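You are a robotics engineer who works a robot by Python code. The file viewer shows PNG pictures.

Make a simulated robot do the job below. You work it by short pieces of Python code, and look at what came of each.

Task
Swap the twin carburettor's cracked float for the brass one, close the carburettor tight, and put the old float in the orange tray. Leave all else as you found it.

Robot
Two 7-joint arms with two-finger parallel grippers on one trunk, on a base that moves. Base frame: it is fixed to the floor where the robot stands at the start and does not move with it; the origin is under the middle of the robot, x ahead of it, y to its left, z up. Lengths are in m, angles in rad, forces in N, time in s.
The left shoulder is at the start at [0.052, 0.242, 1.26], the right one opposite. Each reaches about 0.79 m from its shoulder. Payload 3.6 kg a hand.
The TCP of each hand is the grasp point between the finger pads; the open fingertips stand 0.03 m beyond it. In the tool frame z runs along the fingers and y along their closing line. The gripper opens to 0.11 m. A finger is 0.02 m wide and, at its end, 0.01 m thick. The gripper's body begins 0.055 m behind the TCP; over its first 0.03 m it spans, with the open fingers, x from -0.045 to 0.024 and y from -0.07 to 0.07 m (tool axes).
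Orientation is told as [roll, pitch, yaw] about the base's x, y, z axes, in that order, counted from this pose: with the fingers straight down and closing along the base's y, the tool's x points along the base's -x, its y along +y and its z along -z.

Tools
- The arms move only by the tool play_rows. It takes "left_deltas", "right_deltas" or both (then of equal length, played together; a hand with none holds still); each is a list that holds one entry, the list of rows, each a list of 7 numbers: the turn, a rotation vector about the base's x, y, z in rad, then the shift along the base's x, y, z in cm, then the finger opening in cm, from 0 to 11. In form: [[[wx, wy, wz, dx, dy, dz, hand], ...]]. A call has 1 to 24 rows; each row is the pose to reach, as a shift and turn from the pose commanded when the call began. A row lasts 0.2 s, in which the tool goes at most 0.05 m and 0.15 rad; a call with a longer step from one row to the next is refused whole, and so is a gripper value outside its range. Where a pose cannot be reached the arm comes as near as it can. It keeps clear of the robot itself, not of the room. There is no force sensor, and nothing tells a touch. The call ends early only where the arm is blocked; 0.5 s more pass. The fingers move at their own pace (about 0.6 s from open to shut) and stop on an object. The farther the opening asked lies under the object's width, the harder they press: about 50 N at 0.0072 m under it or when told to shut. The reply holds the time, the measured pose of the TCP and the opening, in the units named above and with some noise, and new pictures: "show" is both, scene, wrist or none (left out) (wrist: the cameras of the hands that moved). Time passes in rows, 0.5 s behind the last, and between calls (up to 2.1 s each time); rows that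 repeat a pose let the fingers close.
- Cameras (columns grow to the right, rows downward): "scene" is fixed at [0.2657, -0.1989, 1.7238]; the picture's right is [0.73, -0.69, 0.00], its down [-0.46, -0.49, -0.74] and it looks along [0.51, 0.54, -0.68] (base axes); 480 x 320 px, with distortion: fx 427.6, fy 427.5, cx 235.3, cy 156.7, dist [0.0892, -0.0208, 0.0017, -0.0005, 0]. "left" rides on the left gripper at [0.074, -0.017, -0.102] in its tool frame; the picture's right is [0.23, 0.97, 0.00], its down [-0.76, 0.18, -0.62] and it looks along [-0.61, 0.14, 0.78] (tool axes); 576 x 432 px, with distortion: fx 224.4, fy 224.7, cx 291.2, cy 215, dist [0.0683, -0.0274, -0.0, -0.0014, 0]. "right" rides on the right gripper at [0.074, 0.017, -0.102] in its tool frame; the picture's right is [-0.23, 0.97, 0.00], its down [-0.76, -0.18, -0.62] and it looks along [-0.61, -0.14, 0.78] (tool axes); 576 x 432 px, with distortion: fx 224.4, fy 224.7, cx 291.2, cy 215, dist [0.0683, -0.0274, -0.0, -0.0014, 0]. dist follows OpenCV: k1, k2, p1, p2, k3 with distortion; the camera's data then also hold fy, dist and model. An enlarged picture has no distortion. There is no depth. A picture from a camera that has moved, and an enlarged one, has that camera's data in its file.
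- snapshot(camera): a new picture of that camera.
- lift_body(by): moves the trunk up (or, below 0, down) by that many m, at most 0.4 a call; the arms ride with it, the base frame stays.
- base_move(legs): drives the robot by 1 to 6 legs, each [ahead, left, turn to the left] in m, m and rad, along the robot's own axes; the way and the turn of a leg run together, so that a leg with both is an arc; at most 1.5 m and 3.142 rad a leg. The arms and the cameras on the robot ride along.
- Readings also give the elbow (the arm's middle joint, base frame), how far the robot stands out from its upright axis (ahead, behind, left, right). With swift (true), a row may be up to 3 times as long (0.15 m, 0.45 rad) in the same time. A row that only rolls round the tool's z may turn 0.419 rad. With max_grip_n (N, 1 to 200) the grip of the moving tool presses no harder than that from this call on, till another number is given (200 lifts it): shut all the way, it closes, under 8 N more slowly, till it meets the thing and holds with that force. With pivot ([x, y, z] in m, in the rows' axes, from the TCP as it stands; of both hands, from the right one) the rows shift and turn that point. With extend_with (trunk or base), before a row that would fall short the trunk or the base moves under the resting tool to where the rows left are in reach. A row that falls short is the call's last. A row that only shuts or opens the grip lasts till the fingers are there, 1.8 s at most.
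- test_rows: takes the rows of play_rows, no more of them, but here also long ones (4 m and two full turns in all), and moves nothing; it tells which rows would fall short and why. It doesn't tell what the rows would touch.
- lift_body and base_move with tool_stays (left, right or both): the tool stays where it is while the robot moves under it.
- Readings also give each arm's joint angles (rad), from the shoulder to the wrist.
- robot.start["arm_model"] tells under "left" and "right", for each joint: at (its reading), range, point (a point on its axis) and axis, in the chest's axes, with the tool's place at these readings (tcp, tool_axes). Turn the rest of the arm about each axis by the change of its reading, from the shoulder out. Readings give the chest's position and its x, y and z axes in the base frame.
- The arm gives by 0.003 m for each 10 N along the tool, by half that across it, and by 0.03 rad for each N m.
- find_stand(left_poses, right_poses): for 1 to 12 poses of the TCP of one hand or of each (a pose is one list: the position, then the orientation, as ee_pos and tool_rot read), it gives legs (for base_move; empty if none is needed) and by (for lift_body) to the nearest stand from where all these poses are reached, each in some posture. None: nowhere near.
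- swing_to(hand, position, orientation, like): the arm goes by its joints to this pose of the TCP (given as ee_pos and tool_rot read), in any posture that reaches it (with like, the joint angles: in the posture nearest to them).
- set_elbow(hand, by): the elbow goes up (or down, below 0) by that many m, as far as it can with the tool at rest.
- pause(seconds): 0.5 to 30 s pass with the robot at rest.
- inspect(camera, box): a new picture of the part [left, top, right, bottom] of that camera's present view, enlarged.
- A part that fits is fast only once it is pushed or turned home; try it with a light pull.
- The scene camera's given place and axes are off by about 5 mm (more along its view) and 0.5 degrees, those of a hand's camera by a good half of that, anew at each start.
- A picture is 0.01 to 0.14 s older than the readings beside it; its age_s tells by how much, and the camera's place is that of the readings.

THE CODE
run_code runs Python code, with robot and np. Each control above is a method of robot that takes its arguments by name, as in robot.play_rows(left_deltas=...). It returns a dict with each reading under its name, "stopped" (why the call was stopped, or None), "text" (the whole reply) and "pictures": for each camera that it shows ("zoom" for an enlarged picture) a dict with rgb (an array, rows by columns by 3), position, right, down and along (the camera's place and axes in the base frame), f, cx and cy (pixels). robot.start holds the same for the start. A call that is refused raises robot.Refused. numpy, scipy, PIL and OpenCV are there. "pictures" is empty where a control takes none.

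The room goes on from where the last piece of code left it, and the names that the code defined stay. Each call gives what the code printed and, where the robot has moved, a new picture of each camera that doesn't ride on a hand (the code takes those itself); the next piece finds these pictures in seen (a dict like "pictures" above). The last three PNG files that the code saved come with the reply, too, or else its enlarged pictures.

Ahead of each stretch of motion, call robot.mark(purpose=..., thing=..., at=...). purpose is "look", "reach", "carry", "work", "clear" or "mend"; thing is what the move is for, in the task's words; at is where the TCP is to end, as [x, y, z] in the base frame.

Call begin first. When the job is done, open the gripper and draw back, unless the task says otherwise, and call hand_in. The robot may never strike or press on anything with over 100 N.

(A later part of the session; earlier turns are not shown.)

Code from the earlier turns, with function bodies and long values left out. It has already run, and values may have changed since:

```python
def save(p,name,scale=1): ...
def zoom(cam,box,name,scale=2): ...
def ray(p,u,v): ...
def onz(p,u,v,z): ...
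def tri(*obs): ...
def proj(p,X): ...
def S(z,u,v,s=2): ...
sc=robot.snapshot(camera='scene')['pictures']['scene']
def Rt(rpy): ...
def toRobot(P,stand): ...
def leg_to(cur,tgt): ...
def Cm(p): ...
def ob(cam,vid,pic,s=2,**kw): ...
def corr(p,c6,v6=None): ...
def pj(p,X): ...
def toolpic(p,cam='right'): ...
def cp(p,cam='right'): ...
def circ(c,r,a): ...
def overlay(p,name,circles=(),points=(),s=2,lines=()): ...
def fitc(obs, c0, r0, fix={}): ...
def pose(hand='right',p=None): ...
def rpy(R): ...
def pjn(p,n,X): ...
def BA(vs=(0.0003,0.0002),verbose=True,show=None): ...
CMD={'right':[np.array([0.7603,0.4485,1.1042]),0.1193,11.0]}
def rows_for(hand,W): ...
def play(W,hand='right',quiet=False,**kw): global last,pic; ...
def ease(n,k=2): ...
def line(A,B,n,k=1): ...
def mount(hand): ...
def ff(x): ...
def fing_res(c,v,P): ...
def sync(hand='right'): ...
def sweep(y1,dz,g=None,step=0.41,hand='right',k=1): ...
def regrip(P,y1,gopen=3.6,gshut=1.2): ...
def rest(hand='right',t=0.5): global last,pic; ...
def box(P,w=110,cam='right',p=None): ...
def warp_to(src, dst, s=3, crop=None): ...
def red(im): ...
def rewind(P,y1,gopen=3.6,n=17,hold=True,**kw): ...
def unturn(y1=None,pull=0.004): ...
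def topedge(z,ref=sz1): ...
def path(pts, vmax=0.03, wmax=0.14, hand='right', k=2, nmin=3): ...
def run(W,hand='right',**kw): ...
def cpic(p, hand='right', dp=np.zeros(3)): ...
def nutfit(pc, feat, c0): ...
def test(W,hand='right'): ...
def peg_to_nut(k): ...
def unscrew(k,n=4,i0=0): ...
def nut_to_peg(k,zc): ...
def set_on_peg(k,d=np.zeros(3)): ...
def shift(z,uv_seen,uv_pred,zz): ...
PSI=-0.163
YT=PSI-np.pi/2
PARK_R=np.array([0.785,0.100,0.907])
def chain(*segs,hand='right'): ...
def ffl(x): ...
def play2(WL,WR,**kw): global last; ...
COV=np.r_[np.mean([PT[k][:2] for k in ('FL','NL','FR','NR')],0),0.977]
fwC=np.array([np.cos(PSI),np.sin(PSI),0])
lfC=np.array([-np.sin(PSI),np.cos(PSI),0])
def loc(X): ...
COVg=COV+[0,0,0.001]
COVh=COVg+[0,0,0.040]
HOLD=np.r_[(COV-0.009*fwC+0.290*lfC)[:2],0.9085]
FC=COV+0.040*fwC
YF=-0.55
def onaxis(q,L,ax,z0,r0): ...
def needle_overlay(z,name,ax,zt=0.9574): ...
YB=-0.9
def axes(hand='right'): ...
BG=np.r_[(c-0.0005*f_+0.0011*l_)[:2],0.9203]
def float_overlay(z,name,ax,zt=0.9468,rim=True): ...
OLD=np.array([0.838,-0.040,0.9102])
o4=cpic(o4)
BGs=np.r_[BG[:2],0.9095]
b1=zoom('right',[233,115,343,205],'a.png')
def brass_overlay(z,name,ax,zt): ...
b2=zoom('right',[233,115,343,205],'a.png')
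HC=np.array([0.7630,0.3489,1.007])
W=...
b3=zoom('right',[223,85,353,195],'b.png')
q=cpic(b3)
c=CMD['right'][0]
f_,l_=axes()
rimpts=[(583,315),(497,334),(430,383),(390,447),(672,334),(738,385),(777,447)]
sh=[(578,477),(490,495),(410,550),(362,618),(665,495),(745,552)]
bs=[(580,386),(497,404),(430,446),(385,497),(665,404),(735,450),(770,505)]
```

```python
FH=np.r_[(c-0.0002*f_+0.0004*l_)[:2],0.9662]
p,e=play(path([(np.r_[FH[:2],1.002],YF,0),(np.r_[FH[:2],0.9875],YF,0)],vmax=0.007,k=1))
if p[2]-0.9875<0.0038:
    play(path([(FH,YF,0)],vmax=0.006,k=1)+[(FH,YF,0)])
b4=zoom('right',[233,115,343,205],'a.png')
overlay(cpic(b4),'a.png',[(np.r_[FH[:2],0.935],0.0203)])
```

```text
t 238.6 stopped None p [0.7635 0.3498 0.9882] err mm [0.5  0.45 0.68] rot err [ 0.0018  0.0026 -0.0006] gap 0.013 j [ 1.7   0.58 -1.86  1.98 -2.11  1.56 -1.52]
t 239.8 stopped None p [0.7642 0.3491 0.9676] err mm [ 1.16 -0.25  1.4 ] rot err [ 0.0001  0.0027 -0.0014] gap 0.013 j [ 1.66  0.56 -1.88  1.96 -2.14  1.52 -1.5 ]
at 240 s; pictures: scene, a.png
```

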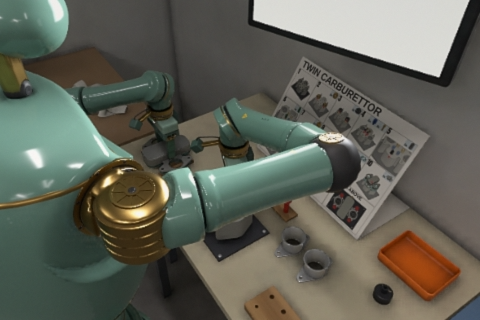

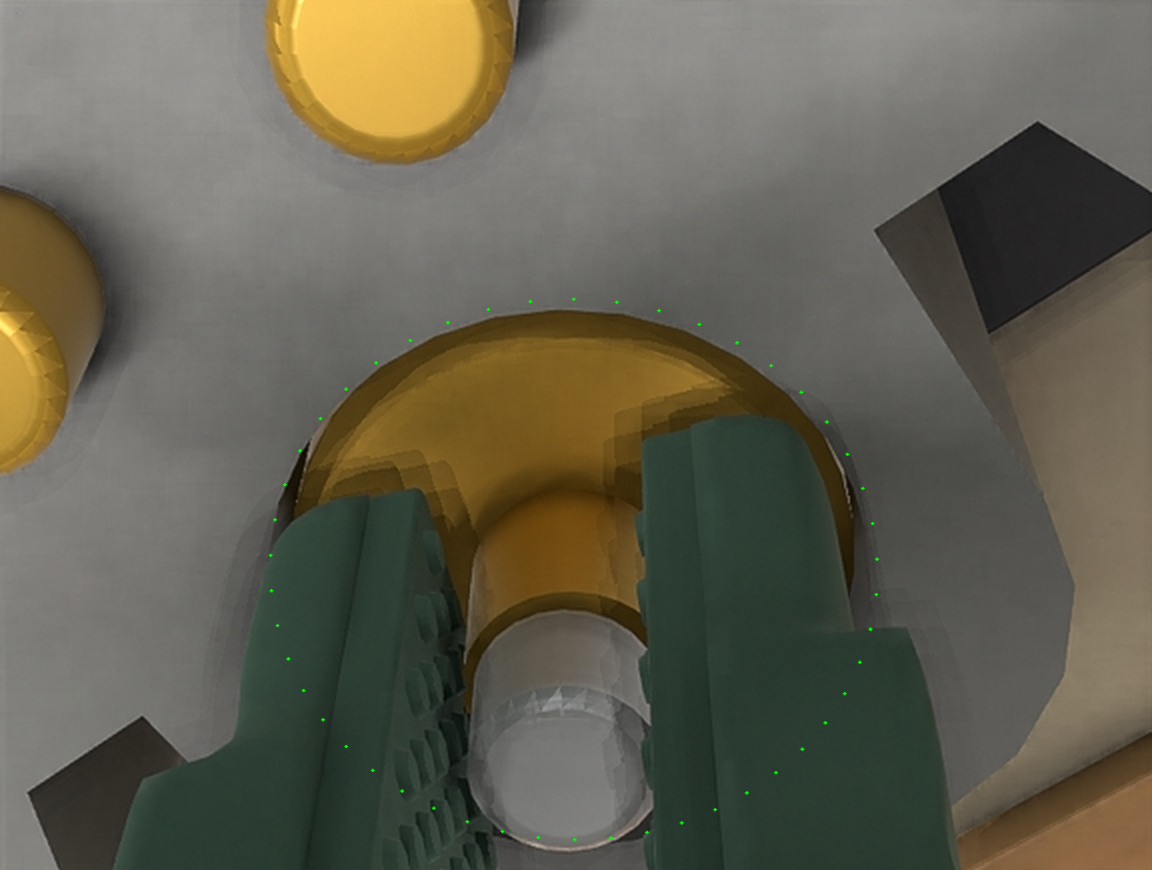

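```python
robot.mark(purpose='work',thing='brass float',at=[*FH[:2],0.9635])
P1=np.r_[FH[:2],0.9635]
play([(P1,YF,0),(P1,YF,0),(P1,YF,0)])
b5=zoom('right',[233,115,343,205],'a.png')
```

```text
t 240.5 stopped None p [0.765  0.3502 0.9685] err mm [2.   0.89 5.01] rot err [ 0.0061  0.0012 -0.0016] gap 0.013 j [ 1.66  0.56 -1.88  1.96 -2.14  1.52 -1.5 ]
at 241 s; pictures: scene, a.png
```

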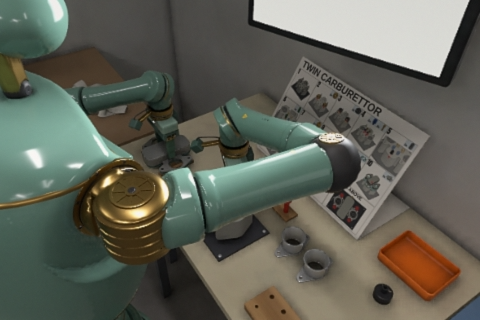

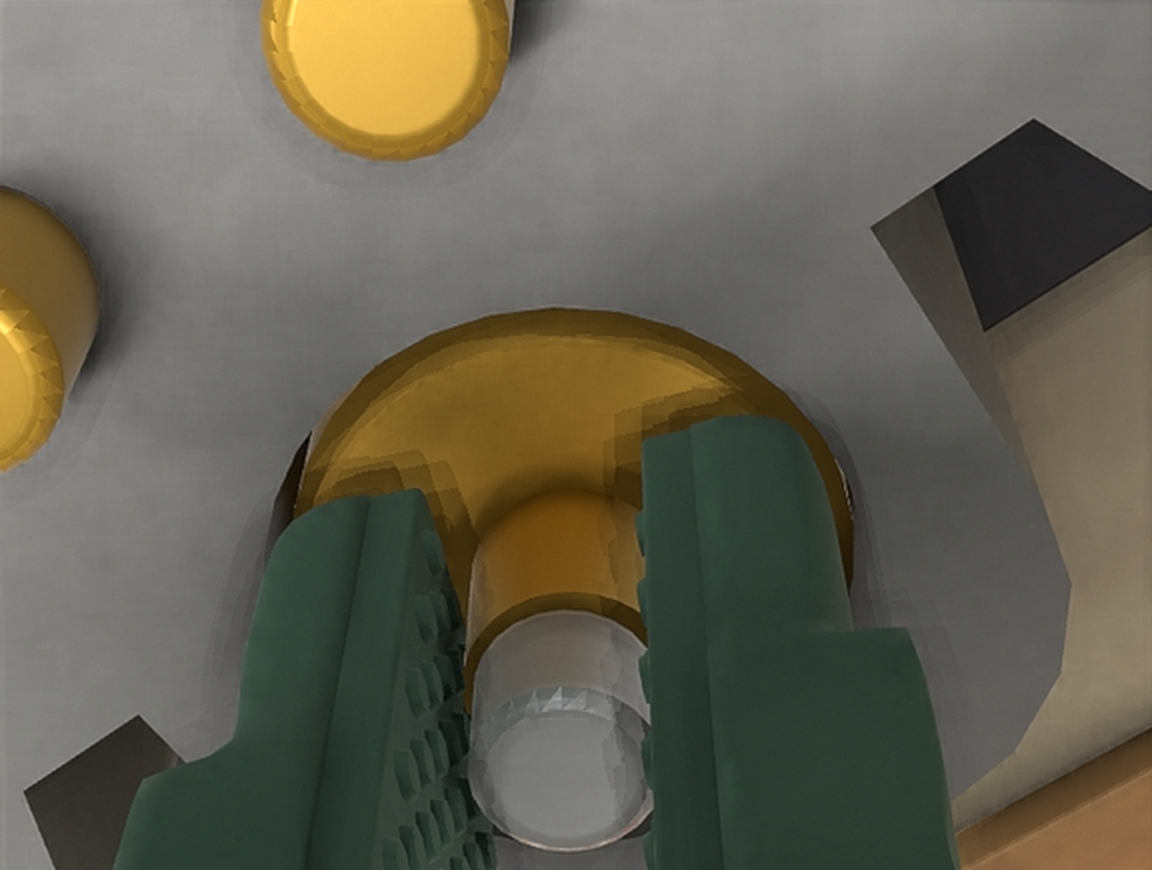

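```python
robot.mark(purpose='clear',thing='brass float',at=[0.785,0.14,1.03])
P2=np.r_[FH[:2],0.9678]
play([(P2,YF,0),(P2,YF,2.4)]+[w for w in line((P2,YF,2.4),(FC,YF,3.0),5,2)]+[(FC,YF,3.0)])
f2z=zoom('right',[245,105,335,175],'a.png')
f2b=zoom('right',[120,0,420,215],'b.png')
```

```text
t 242.9 stopped None p [0.7658 0.3483 1.0204] err mm [ 0.84 -0.45  0.37] rot err [-0.0031  0.0025  0.0016] gap 0.0298 j [ 1.77  0.58 -1.83  2.   -2.05  1.61 -1.55]
at 243 s; pictures: scene, a.png, b.png
```

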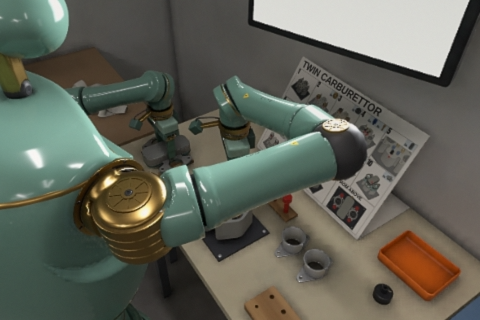

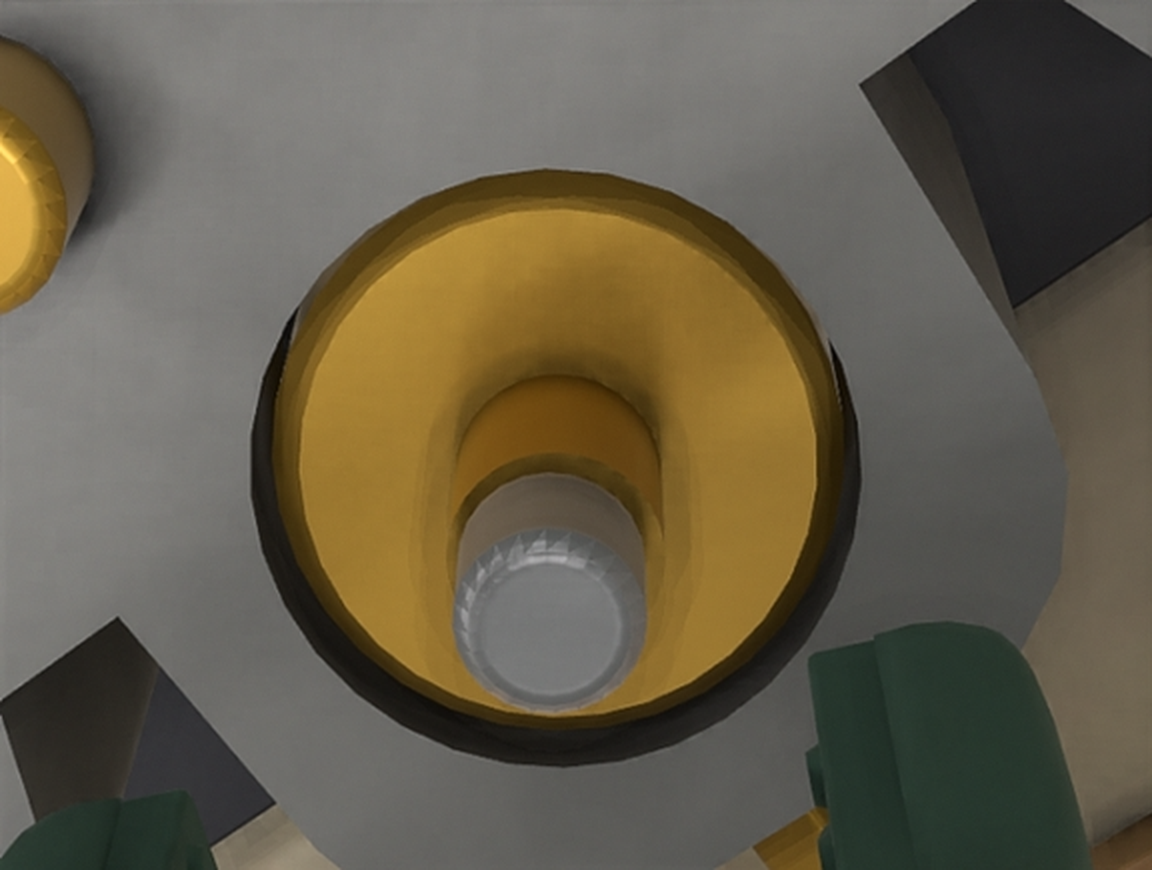

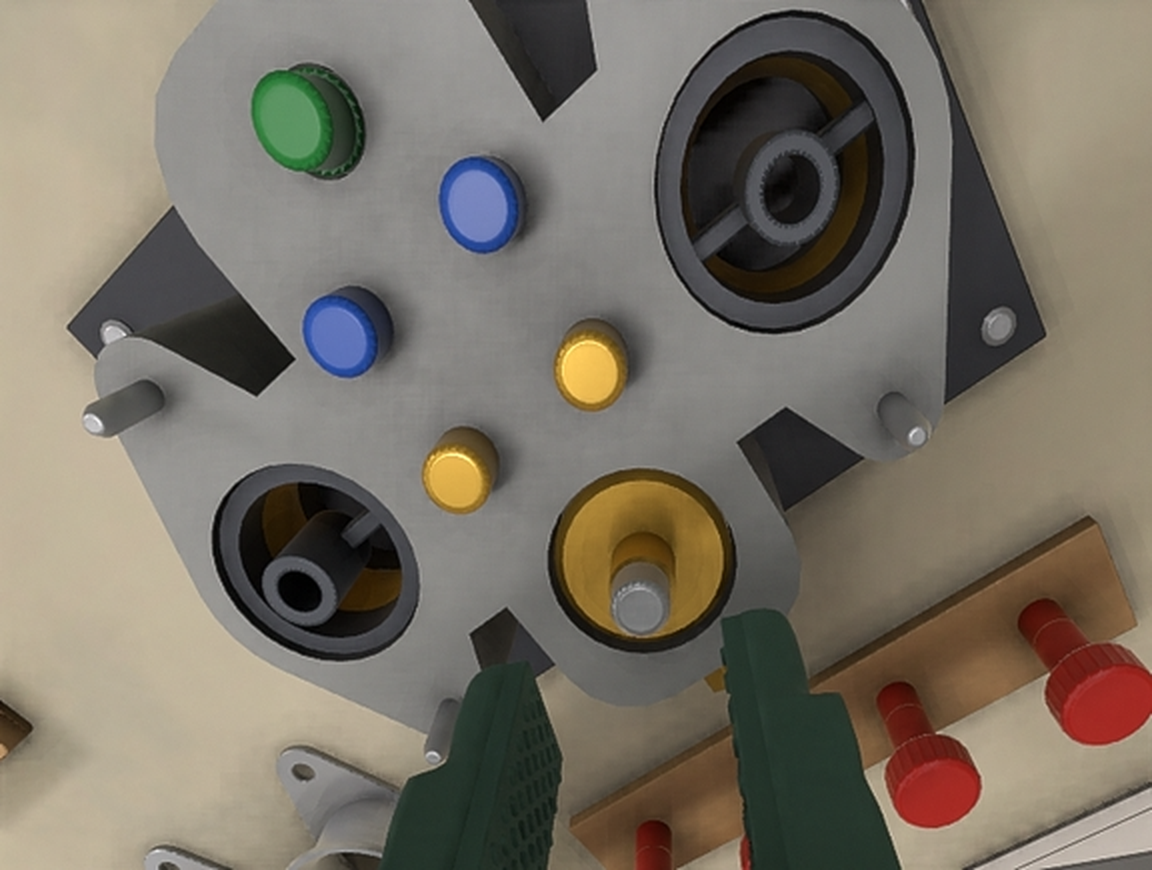

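```python
robot.mark(purpose='carry',thing='carburettor cover',at=COVg.tolist())
WL=path([(HOLD+[0,0,0.012],PSI,0),(HOLD+[-0.001,-0.008,0.07],PSI,0),(COVh+0.21*lfC-0.005*fwC+[0,0,0.002],PSI,0),(COVh+0.05*lfC+[0,0,0.004],PSI,0),(COVh,PSI,0)],hand='left',vmax=0.026,k=2)
WR=path([(FC+[0.008,-0.12,0.0],-1.05,5.5),(PARK_R+[0,0.03,0.065],YT+0.15,7.2),(PARK_R+[0,0,0.028],YT,7.2),(PARK_R,YT,7.2)],vmax=0.033,k=1)
print(len(WL),len(WR),test(WR))
play2(WL+[WL[-1]],WR); rest('left')
c4=zoom('left',[160,10,440,235],'a.png')
zoom('scene',[130,125,262,215],'b.png')
t8=zoom('right',[180,70,400,235],'c.png')
```

```text
15 11 every row is in reach
left t 246.5 stopped None p [0.7277 0.3563 1.0176] err mm [ 2.17  1.08 -0.45] rot err [ 0.0003 -0.0006 -0.0023] gap 0.0599 j [ 1.26 -0.13 -1.31  1.55  2.02 -2.35  2.15]
right t 246.5 stopped None p [0.7883 0.1004 0.9086] err mm [3.3  0.37 1.15] rot err [ 0.001  -0.0009  0.0056] gap 0.0719 j [ 1.5   1.21 -1.88  1.9  -2.18  1.35 -0.92]
t 247.0 p [0.7276 0.3562 1.0177] err mm [ 2.09  1.02 -0.34] rot err [ 0.0002 -0.0008 -0.003 ] gap 0.0599
at 247 s; pictures: scene, a.png, b.png, c.png
```

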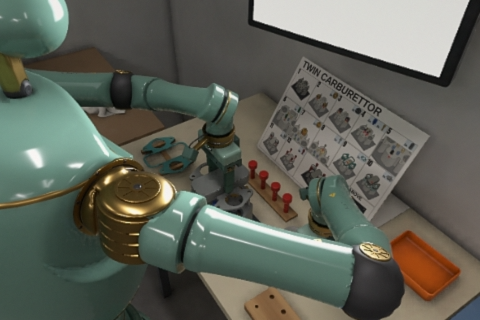

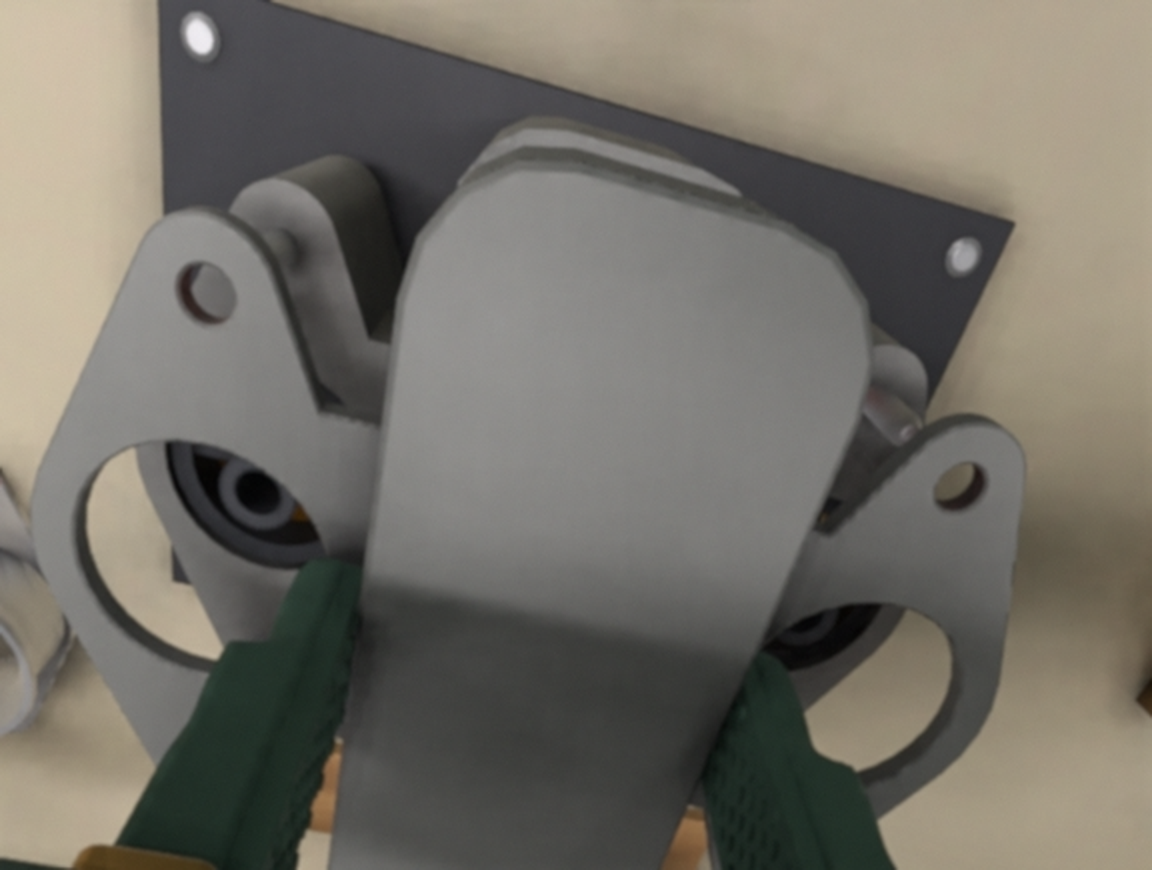

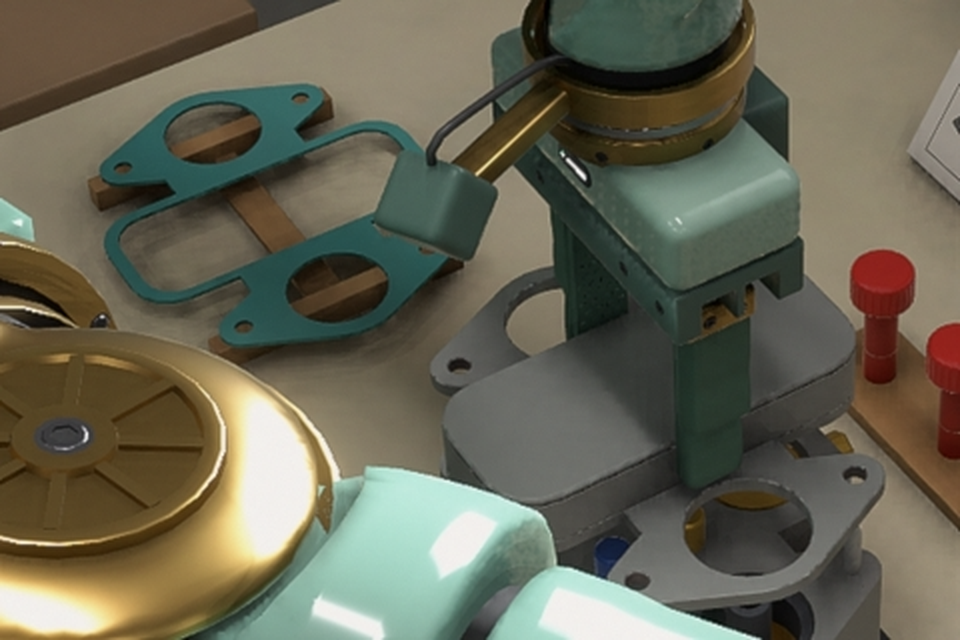

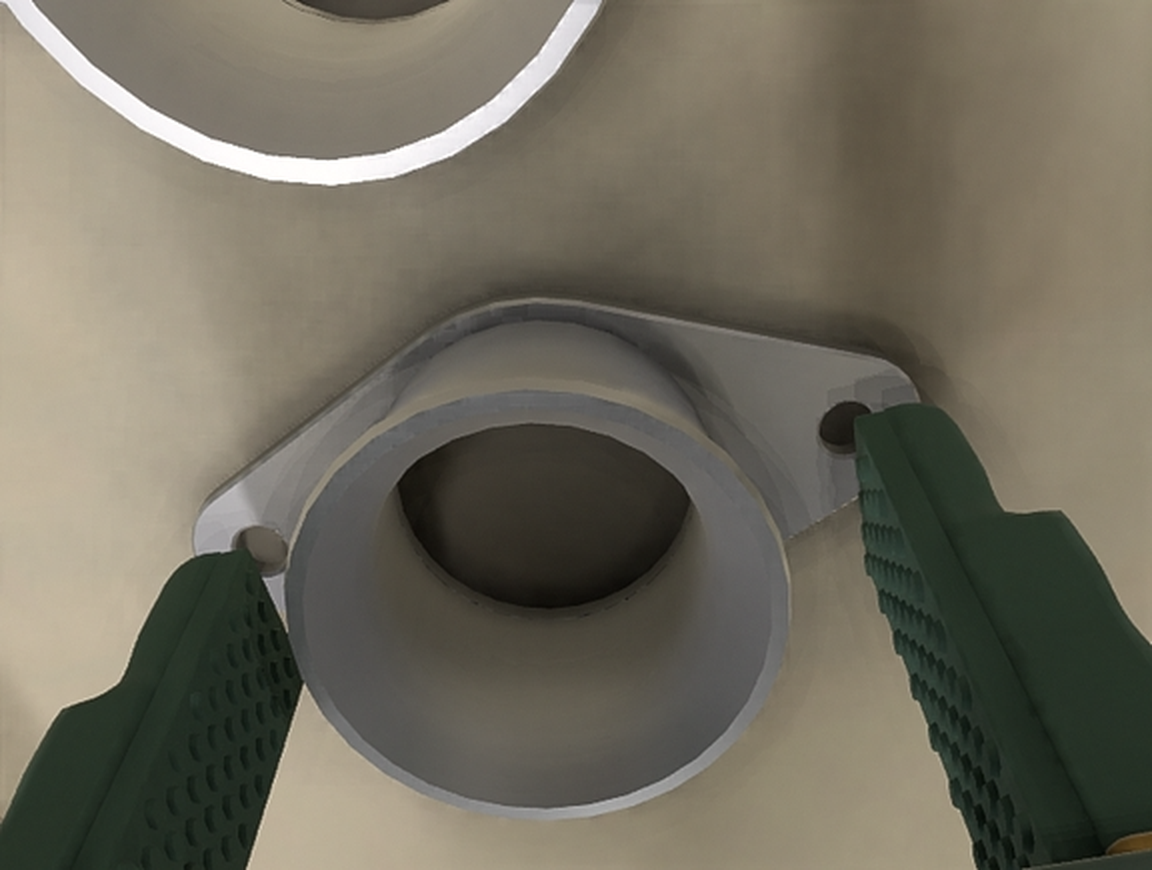

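```python
sG=zoom('scene',[132,125,204,185],'a.png')
lG=zoom('left',[420,80,576,250],'b.png')
for a,b in ((0.150,0.215),(0.150,0.26),(0.145,0.30),(0.14,0.2)):
    P=COV+a*fwC+b*lfC; P[2]=0.893
    W=path([(COVh+0.04*lfC+0.01*fwC,PSI,0),(np.r_[P[:2],0.99]-0.02*fwC-0.02*lfC,PSI,0),(P+[0,0,0.04],PSI,0),(P,PSI,0)],hand='left',vmax=0.03)
    print(a,b,P,test(W,'left')[:160])
q=cp(sc,'scene')
print('board corner',loc(onz(*S(q,515,295),0.851)),'bench left edge',loc(onz(*S(q,231,297),0.851)),loc(onz(*S(q,520,186),0.851)))
```

```text
0.15 0.215 [0.9084 0.543  0.893 ] every row is in reach
0.15 0.26 [0.9157 0.5874 0.893 ] every row is in reach
0.145 0.3 [0.9173 0.6277 0.893 ] every row is in reach
0.14 0.2 [0.8961 0.5299 0.893 ] every row is in reach
board corner [242.  178.5 851. ] bench left edge [-121.3  417.1  851. ] [423.9 415.  851. ]
at 247 s; pictures: scene, a.png, b.png
```

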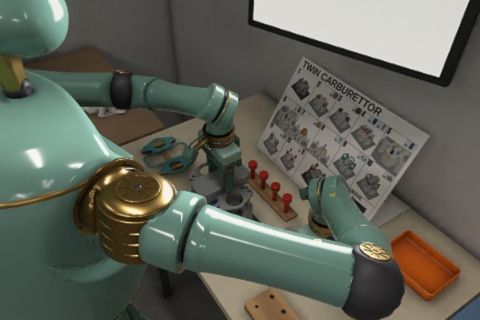

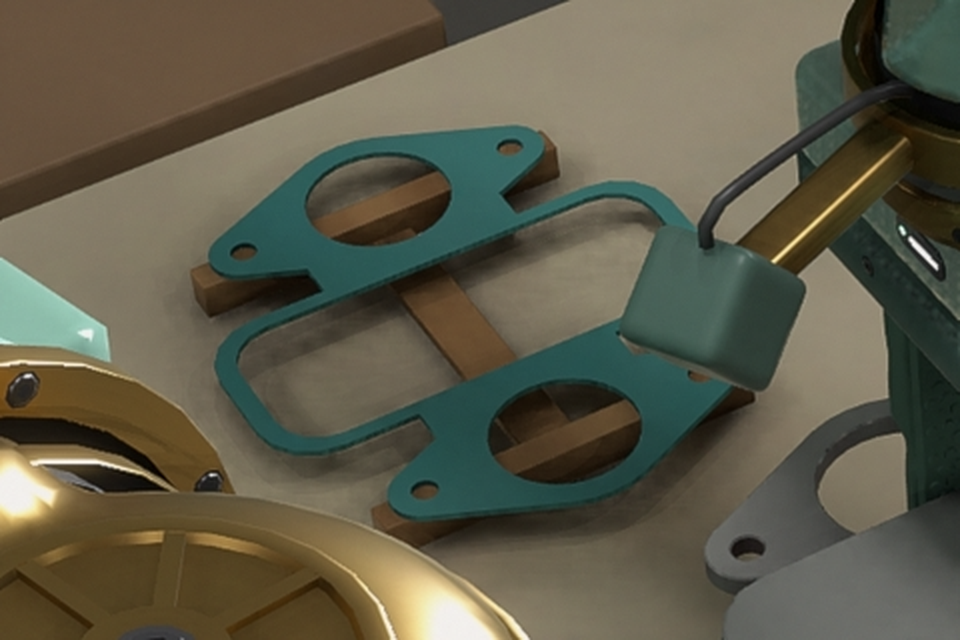

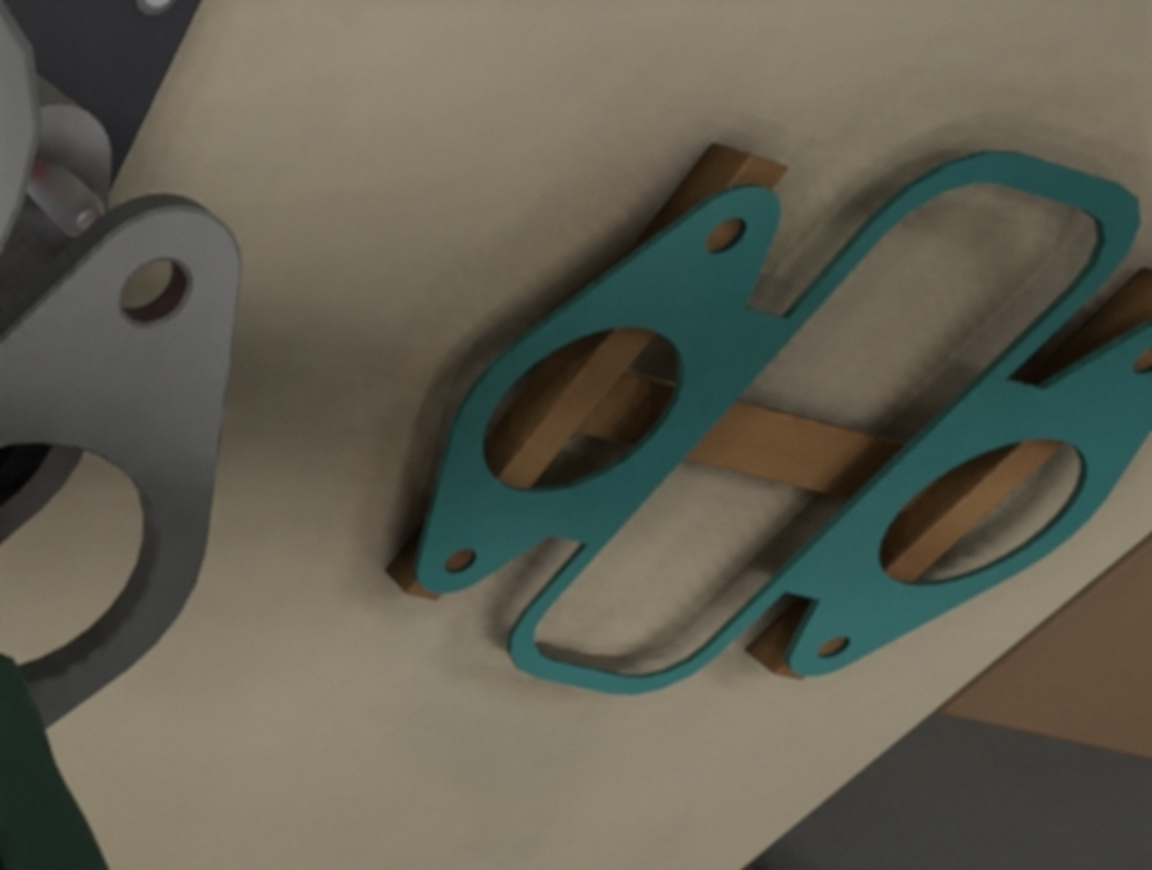

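```python
qs=cp(sG,'scene'); ql=cpic(lG,'left')
print(tri(S(qs,425,490),S(ql,725,235)),tri(S(qs,510,148),S(ql,834,646)))
for z in (0.861,0.8625,0.864):
    print(z,'scene',[loc(onz(*S(qs,*uv),z)) for uv in ((244,252),(510,148),(425,490))],'left',[loc(onz(*S(ql,*uv),z)) for uv in ((725,235),(460,560),(834,646))])
CPK=COV+0.150*fwC+0.235*lfC; CPK[2]=0.8925
robot.mark(purpose='mend',thing='carburettor cover',at=CPK.tolist())
W=path([(COVh+0.05*lfC+0.025*fwC+[0,0,0.002],PSI,0),(np.r_[CPK[:2],0.995]-0.035*fwC-0.05*lfC,PSI,0),(CPK+[0,-0.002,0.04],PSI,0),(CPK+[0,0,0.006],PSI,0)],hand='left',vmax=0.032,k=1)
W+=[(CPK+[0,0,0.002],PSI,0),(CPK,PSI,0),(CPK,PSI,0)]
print(len(W),test(W,'left')); run(W,'left')
c5=zoom('left',[160,10,440,235],'a.png')
zoom('scene',[170,95,260,165],'b.png')
```

```text
(array([0.712 , 0.5912, 0.866 ]), [0.0006, 0.0006]) (array([0.8154, 0.6941, 0.863 ]), [0.0008, 0.0008])
0.861 scene [array([-48.7, 352.8, 861. ]), array([ 35.5, 351.7, 861. ]), array([-49.7, 236.5, 861. ])] left [array([-51.1, 234.6, 861. ]), array([ 33.3, 234.1, 861. ]), array([ 33.8, 351. , 861. ])]
0.8625 scene [array([-49.3, 351.1, 862.5]), array([ 34.8, 350. , 862.5]), array([-50.2, 235. , 862.5])] left [array([-51.3, 233.1, 862.5]), array([ 32.7, 232.7, 862.5]), array([ 33.1, 348.9, 862.5])]
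0.864 scene [array([-49.8, 349.5, 864. ]), array([ 34.1, 348.3, 864. ]), array([-50.8, 233.6, 864. ])] left [array([-51.4, 231.7, 864. ]), array([ 32.1, 231.2, 864. ]), array([ 32.5, 346.8, 864. ])]
14 every row is in reach
t 250.0 stopped None p [0.9116 0.563  0.8924] err mm [ 0.01  0.23 -0.15] rot err [-0.0007 -0.0036 -0.0031] gap 0.0599 j [ 1.1   0.02 -0.93  0.82  1.37 -1.91  0.94]
at 250 s; pictures: scene, a.png, b.png
```

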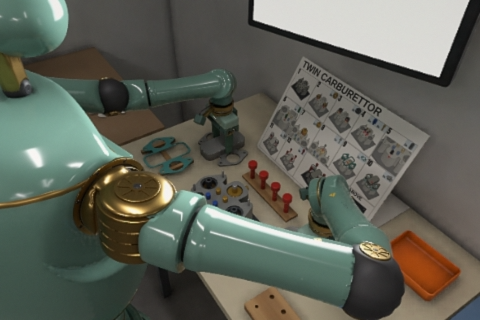

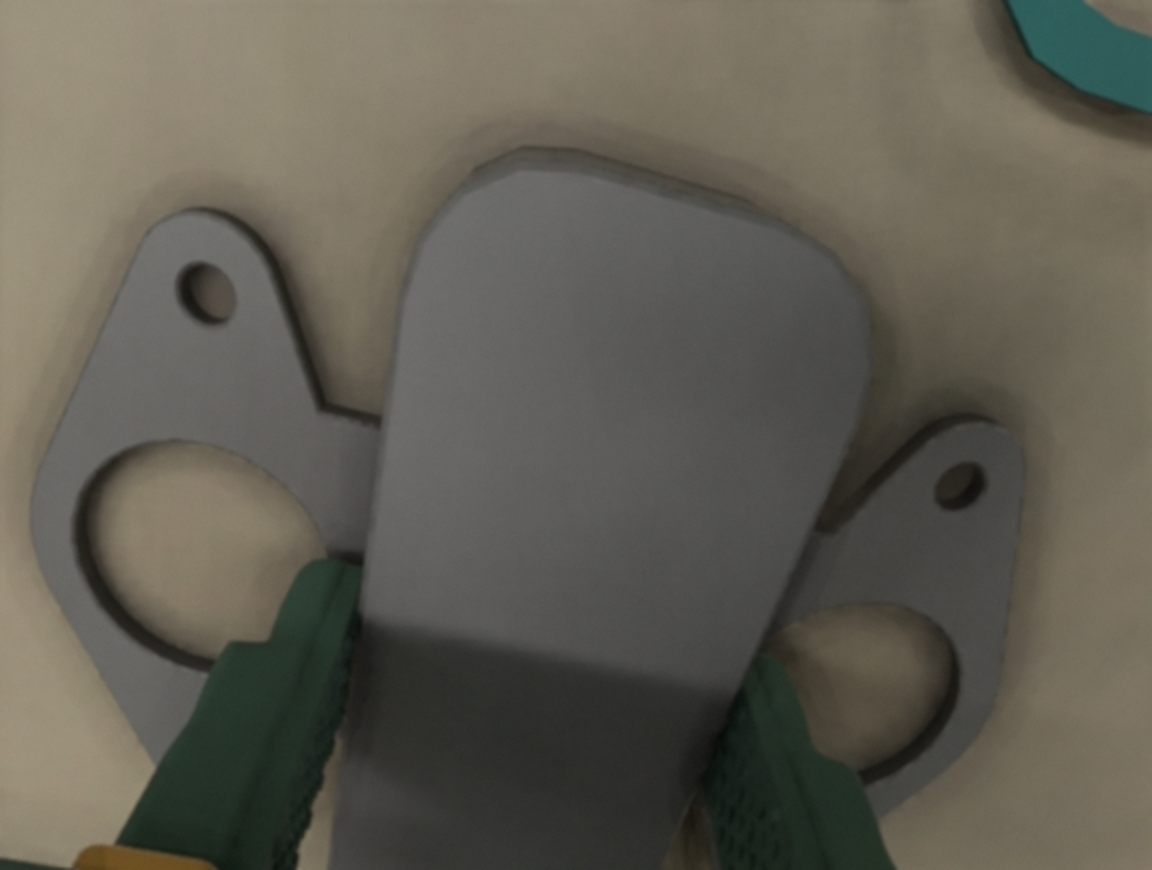

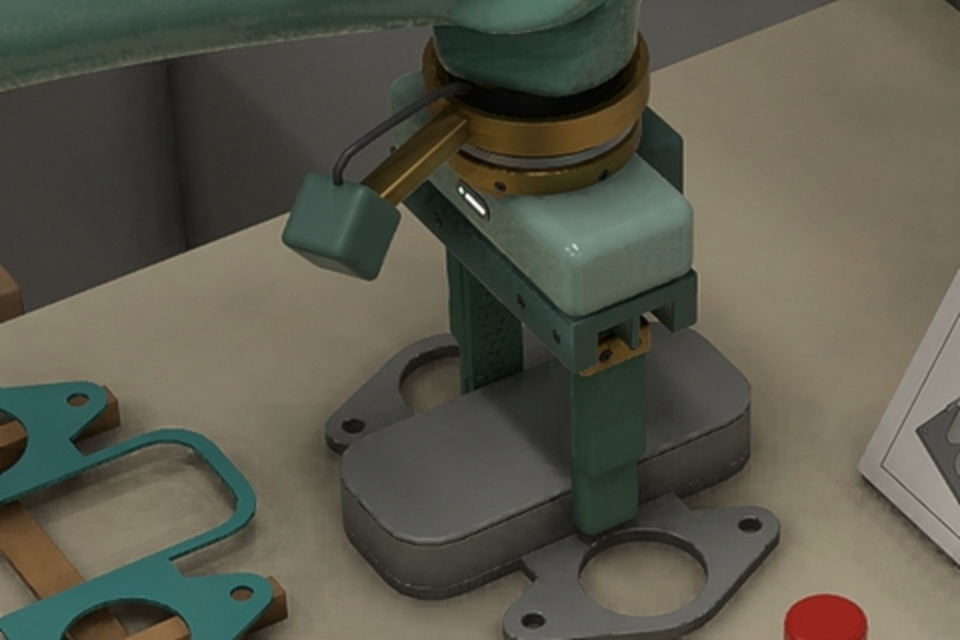

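```python
GC=np.array([-9.2,290.8,0])
print([ (loc(onz(*S(ql,*uv),0.8635))-GC)[:2] for uv in ((583,543),(552,537),(500,566),(455,590),(520,620),(510,648),(520,668),(630,693),(690,677),(788,593),(818,599),(790,652))])
print([ (loc(onz(*S(qs,*uv),0.8635))-loc(onz(*S(qs,425,490),0.8635))+[-42.1,-58.1,0])[:2] for uv in ((418,413),(432,434),(392,482),(330,447),(290,452),(260,436))])
GX=0.043
GG=COV+(GC[0]/1000+GX)*fwC+GC[1]/1000*lfC; GG[2]=0.8635-0.006+0.03
play([(CPK,PSI,7.0)],'left',quiet=True)
c6=cpic(robot.inspect(camera='left',box=[160,10,440,235])['pictures']['zoom'],'left')
robot.mark(purpose='reach',thing='gasket',at=GG.tolist())
W=path([(CPK+[0,0,0.022],PSI,7.0),(CPK+[-0.025,0.018,0.034],PSI,7.0),(GG+[0.012,-0.008,0.032],PSI,6.8),(GG+[0,0,0.016],PSI,6.6)],hand='left',vmax=0.024,k=1)
print(len(W),test(W+[(GG,PSI,6.6)],'left')); run(W+[W[-1]],'left'); rest('left')
k1=zoom('left',[150,0,450,225],'a.png')
zoom('scene',[132,115,222,185],'b.png')
```

```text
[array([ 29.9, -32.3]), array([ 30.2, -41.2]), array([ 40.7, -47.9]), array([ 49.8, -54.2]), array([ 54.1, -31.2]), array([ 62.7, -27.4]), array([ 67.9, -20. ]), array([68.4, 15.7]), array([59.8, 27.5]), array([30.6, 30.4]), array([30.3, 39.6]), array([46.3, 46.9])]
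[array([-30.1, -29.9]), array([-30.7, -39.6]), array([-48.1, -50.4]), array([-55.9, -28.7]), array([-65.8, -24.5]), array([-69.8, -14.2])]
7 every row is in reach
t 252.7 stopped None p [0.8076 0.6362 0.9064] err mm [ 1.59 -0.49  2.87] rot err [ 0.004  -0.0027 -0.0004] gap 0.0655 j [ 0.85  0.44 -0.89  1.59  1.63 -2.22  1.31]
t 253.2 p [0.8076 0.6361 0.9064] err mm [ 1.58 -0.55  2.86] rot err [ 0.0042 -0.0026 -0.0003] gap 0.0655
at 253 s; pictures: scene, a.png, b.png
```

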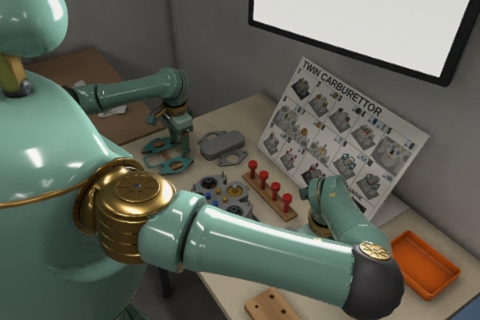

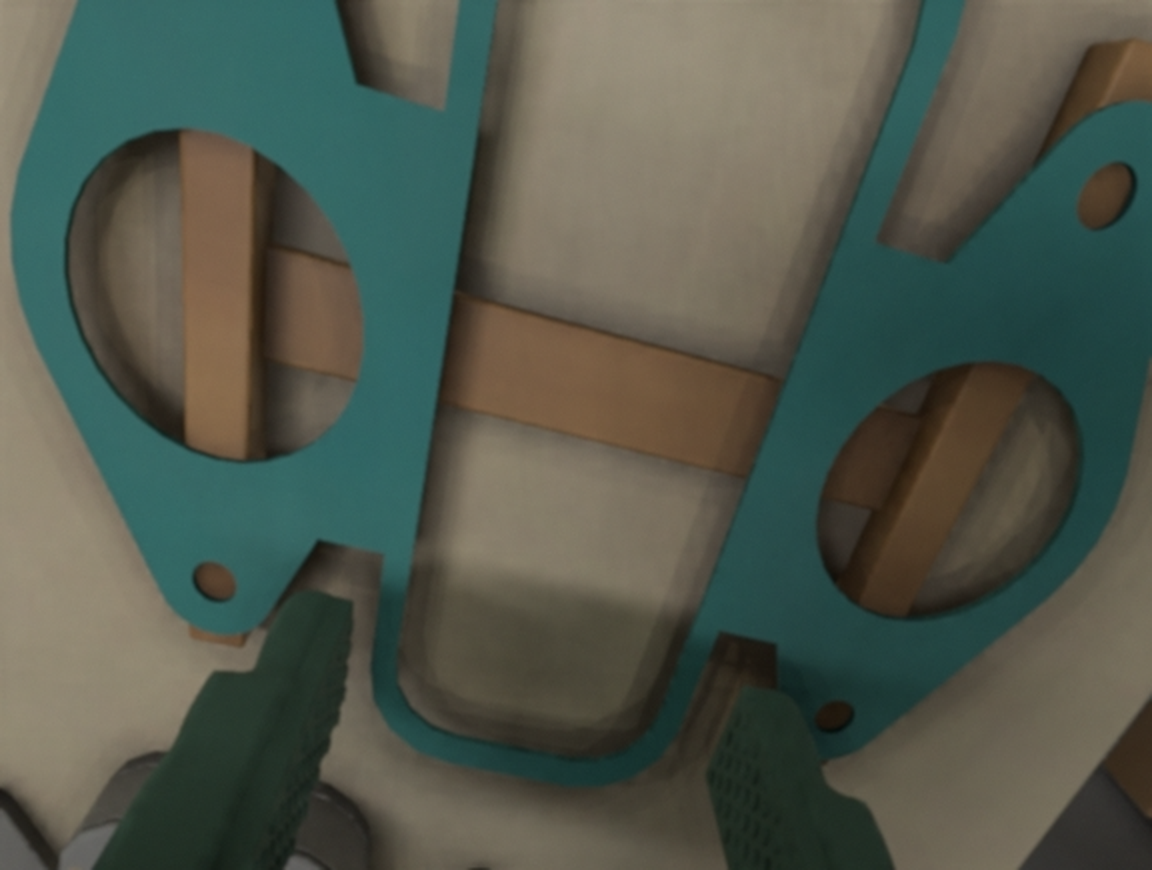

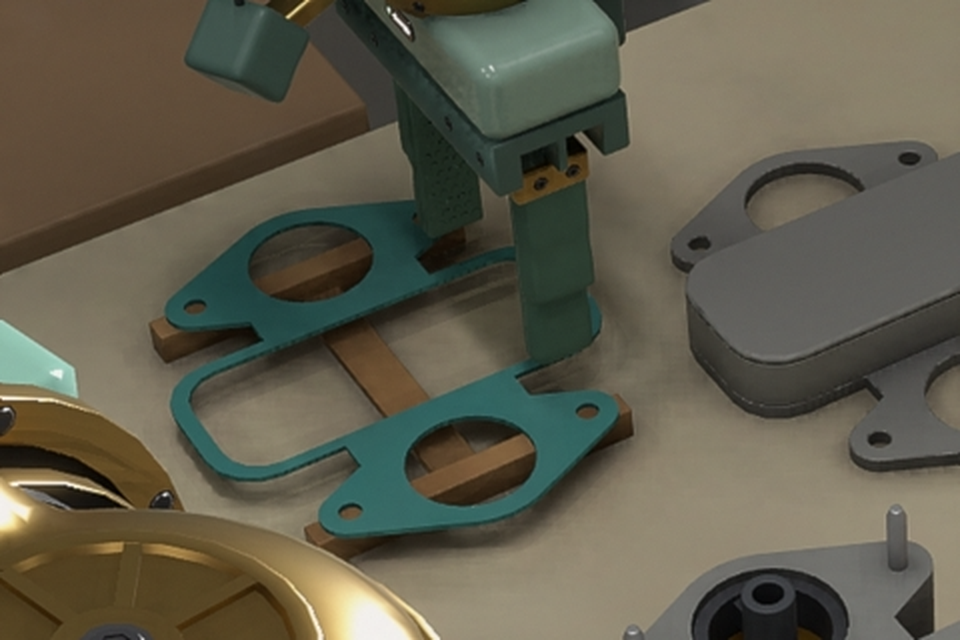

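```python
def rel(X,hand='left'):
    f,l=axes(hand); d=np.array(X)-CMD[hand][0]; return np.round([d@f*1000,d@l*1000,d[2]*1000],2)
def rigid(A,B):
    A=np.array(A,float);B=np.array(B,float); a=A-A.mean(0); b=B-B.mean(0)
    th=np.arctan2((a[:,0]*b[:,1]-a[:,1]*b[:,0]).sum(),(a*b).sum()); R=np.array([[np.cos(th),-np.sin(th)],[np.sin(th),np.cos(th)]])
    return np.round(B.mean(0)-R@A.mean(0),2),round(th,4),round(np.sqrt((b**2).sum()/(a**2).sum()),4)
q=cpic(k1,'left')
MOD=[(42,-58),(42,58),(-42,58),(30,-30),(30,30),(-30,-30),(-30,30)]
UV=[(215,582),(835,716),(1107,196),(383,554),(720,632),(444,110),(878,242)]
for z in (0.860,0.862,0.8635):
    B=[rel(onz(*S(q,*uv),z))[:2] for uv in UV]; print(z,rigid(MOD,B),rigid(MOD[:3],B[:3]),B)
```

```text
0.86 (array([-43.1 ,  -0.09]), np.float64(-0.0055), np.float64(1.0133)) (array([-43.08,  -0.08]), np.float64(-0.0041), np.float64(1.0108)) [array([ -0.95, -59.15]), array([-0.69, 58.12]), array([-85.37,  58.61]), array([-12.79, -31.07]), array([-12.33,  30.22]), array([-73.8 , -30.42]), array([-73.46,  30.83])]
0.862 (array([-43.63,  -0.43]), np.float64(-0.0055), np.float64(0.9995)) (array([-43.72,  -0.58]), np.float64(-0.0041), np.float64(0.9971)) [array([ -1.97, -58.58]), array([-1.71, 57.1 ]), array([-85.24,  57.58]), array([-13.65, -30.88]), array([-13.19,  29.58]), array([-73.83, -30.24]), array([-73.49,  30.18])]
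0.8635 (array([-44.03,  -0.69]), np.float64(-0.0055), np.float64(0.9891)) (array([-44.2 ,  -0.95]), np.float64(-0.0041), np.float64(0.9867)) [array([ -2.74, -58.15]), array([-2.48, 56.33]), array([-85.14,  56.8 ]), array([-14.29, -30.74]), array([-13.85,  29.09]), array([-73.85, -30.1 ]), array([-73.52,  29.69])]
at 253 s; pictures: none, as the robot has not moved
```

```python
f_,l_=axes('left'); c=CMD['left'][0]
GG=c+0.0039*f_-0.0004*l_; GG[2]=0.8875; YG=PSI-0.005
robot.mark(purpose='reach',thing='gasket',at=GG.tolist())
W=path([(np.r_[GG[:2],0.900],YG,6.5),(GG,YG,6.5)],hand='left',vmax=0.005,k=1)
play(W+[W[-1]],'left')
k2=zoom('left',[150,10,450,235],'a.png')
zoom('scene',[150,125,210,170],'b.png')
```

```text
t 254.4 stopped None p [0.8103 0.6351 0.8887] err mm [ 0.5  -0.51  1.19] rot err [ 0.0037 -0.0017  0.0028] gap 0.0655 j [ 0.83  0.42 -0.89  1.54  1.56 -2.17  1.25]
at 254 s; pictures: scene, a.png, b.png
```

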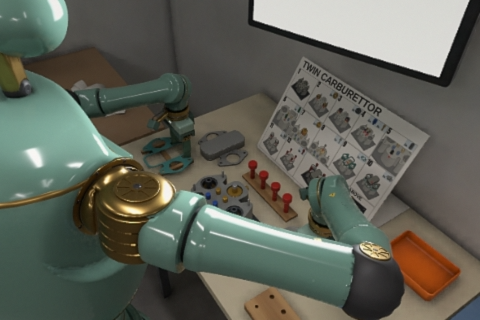

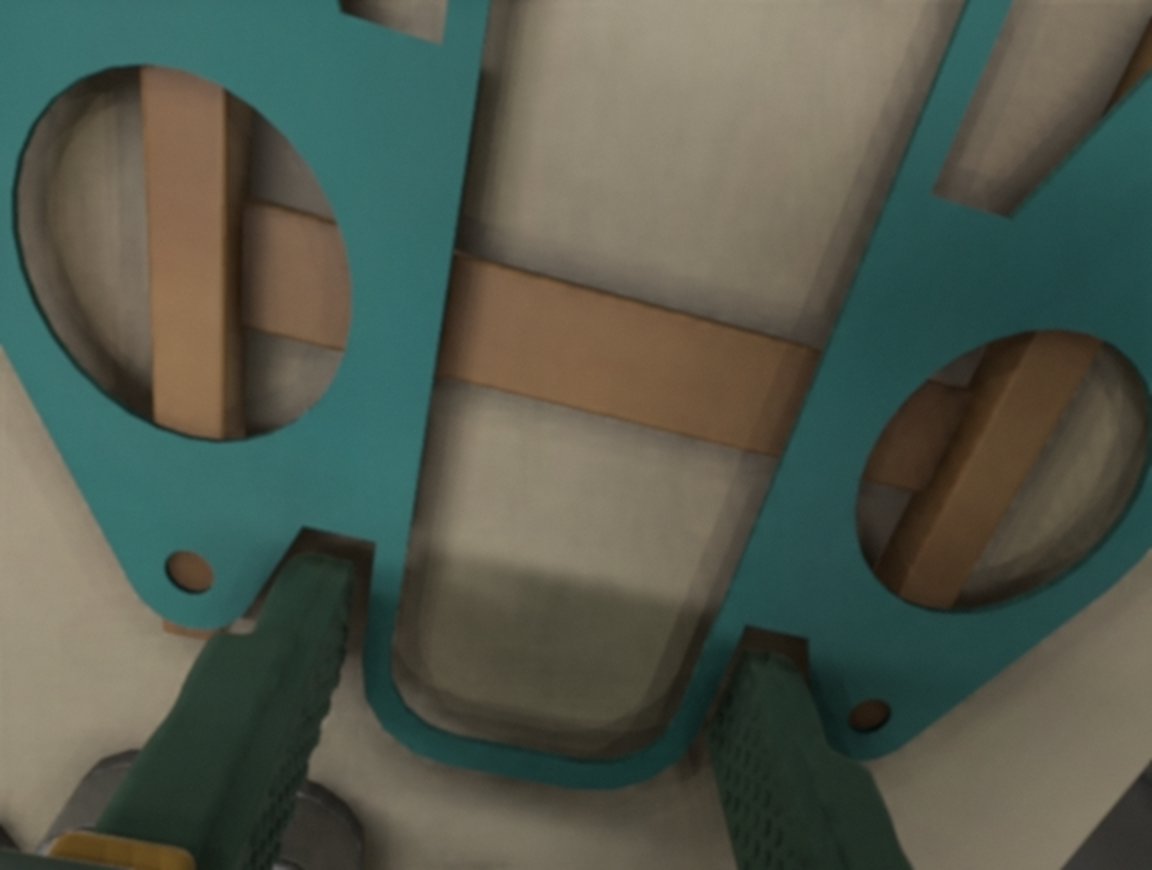

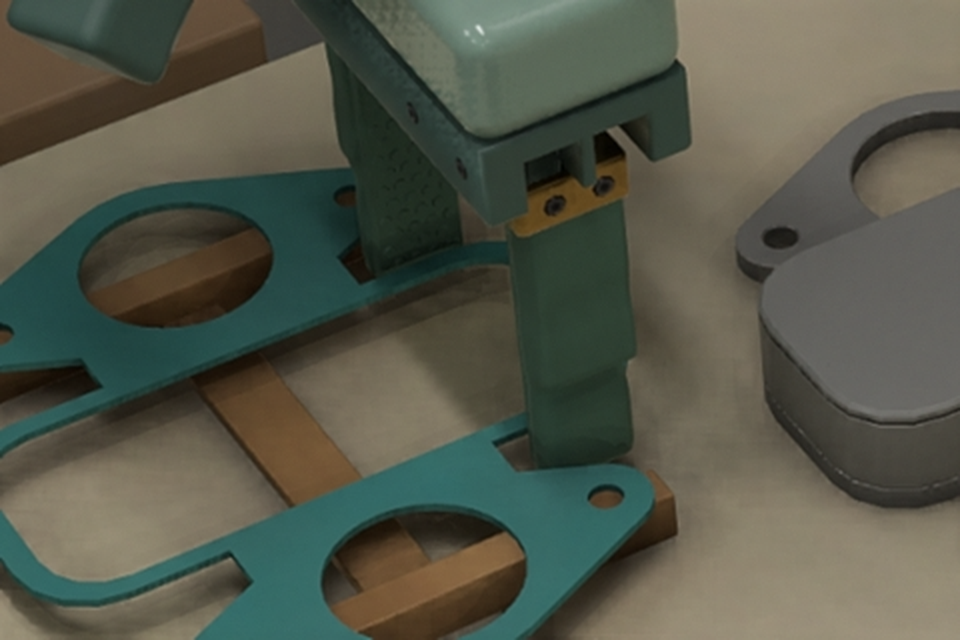

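```python
q=cpic(k2,'left')
MOD2=[(42,-58),(42,58),(30,-30),(30,30),(-30,-30),(-30,30)]
UV=[(190,571),(870,716),(375,543),(747,626),(443,43),(933,192)]
for z in (0.861,0.862,0.863): print(z,rigid(MOD2,[rel(onz(*S(q,*uv),z))[:2] for uv in UV]))
play([(GG,YG,0)],'left',max_grip_n=18)
k3=zoom('left',[120,0,480,270],'a.png')
robot.mark(purpose='carry',thing='gasket',at=[*(COV+0.0475*fwC)[:2],0.966])
play(path([(GG+[0,0,0.018],YG,0)],hand='left',vmax=0.006,k=1),'left')
k4=zoom('left',[120,0,480,270],'b.png')
zoom('scene',[132,115,222,185],'c.png')
```

```text
0.861 (array([-45.92,   0.62]), np.float64(-0.0055), np.float64(1.0106))
0.862 (array([-46.25,   0.48]), np.float64(-0.0056), np.float64(1.0028))
0.863 (array([-46.59,   0.35]), np.float64(-0.0056), np.float64(0.995))
t 255.5 stopped None p [0.8108 0.6363 0.8897] err mm [0.99 0.66 2.2 ] rot err [ 0.0046 -0.0003  0.0009] gap 0.0594 j [ 0.83  0.42 -0.89  1.54  1.57 -2.17  1.25]
t 256.7 stopped None p [0.8105 0.6355 0.9064] err mm [ 0.73 -0.14  0.86] rot err [0.0042 0.0001 0.0026] gap 0.0594 j [ 0.87  0.44 -0.9   1.57  1.63 -2.22  1.31]
at 257 s; pictures: scene, a.png, b.png, c.png
```

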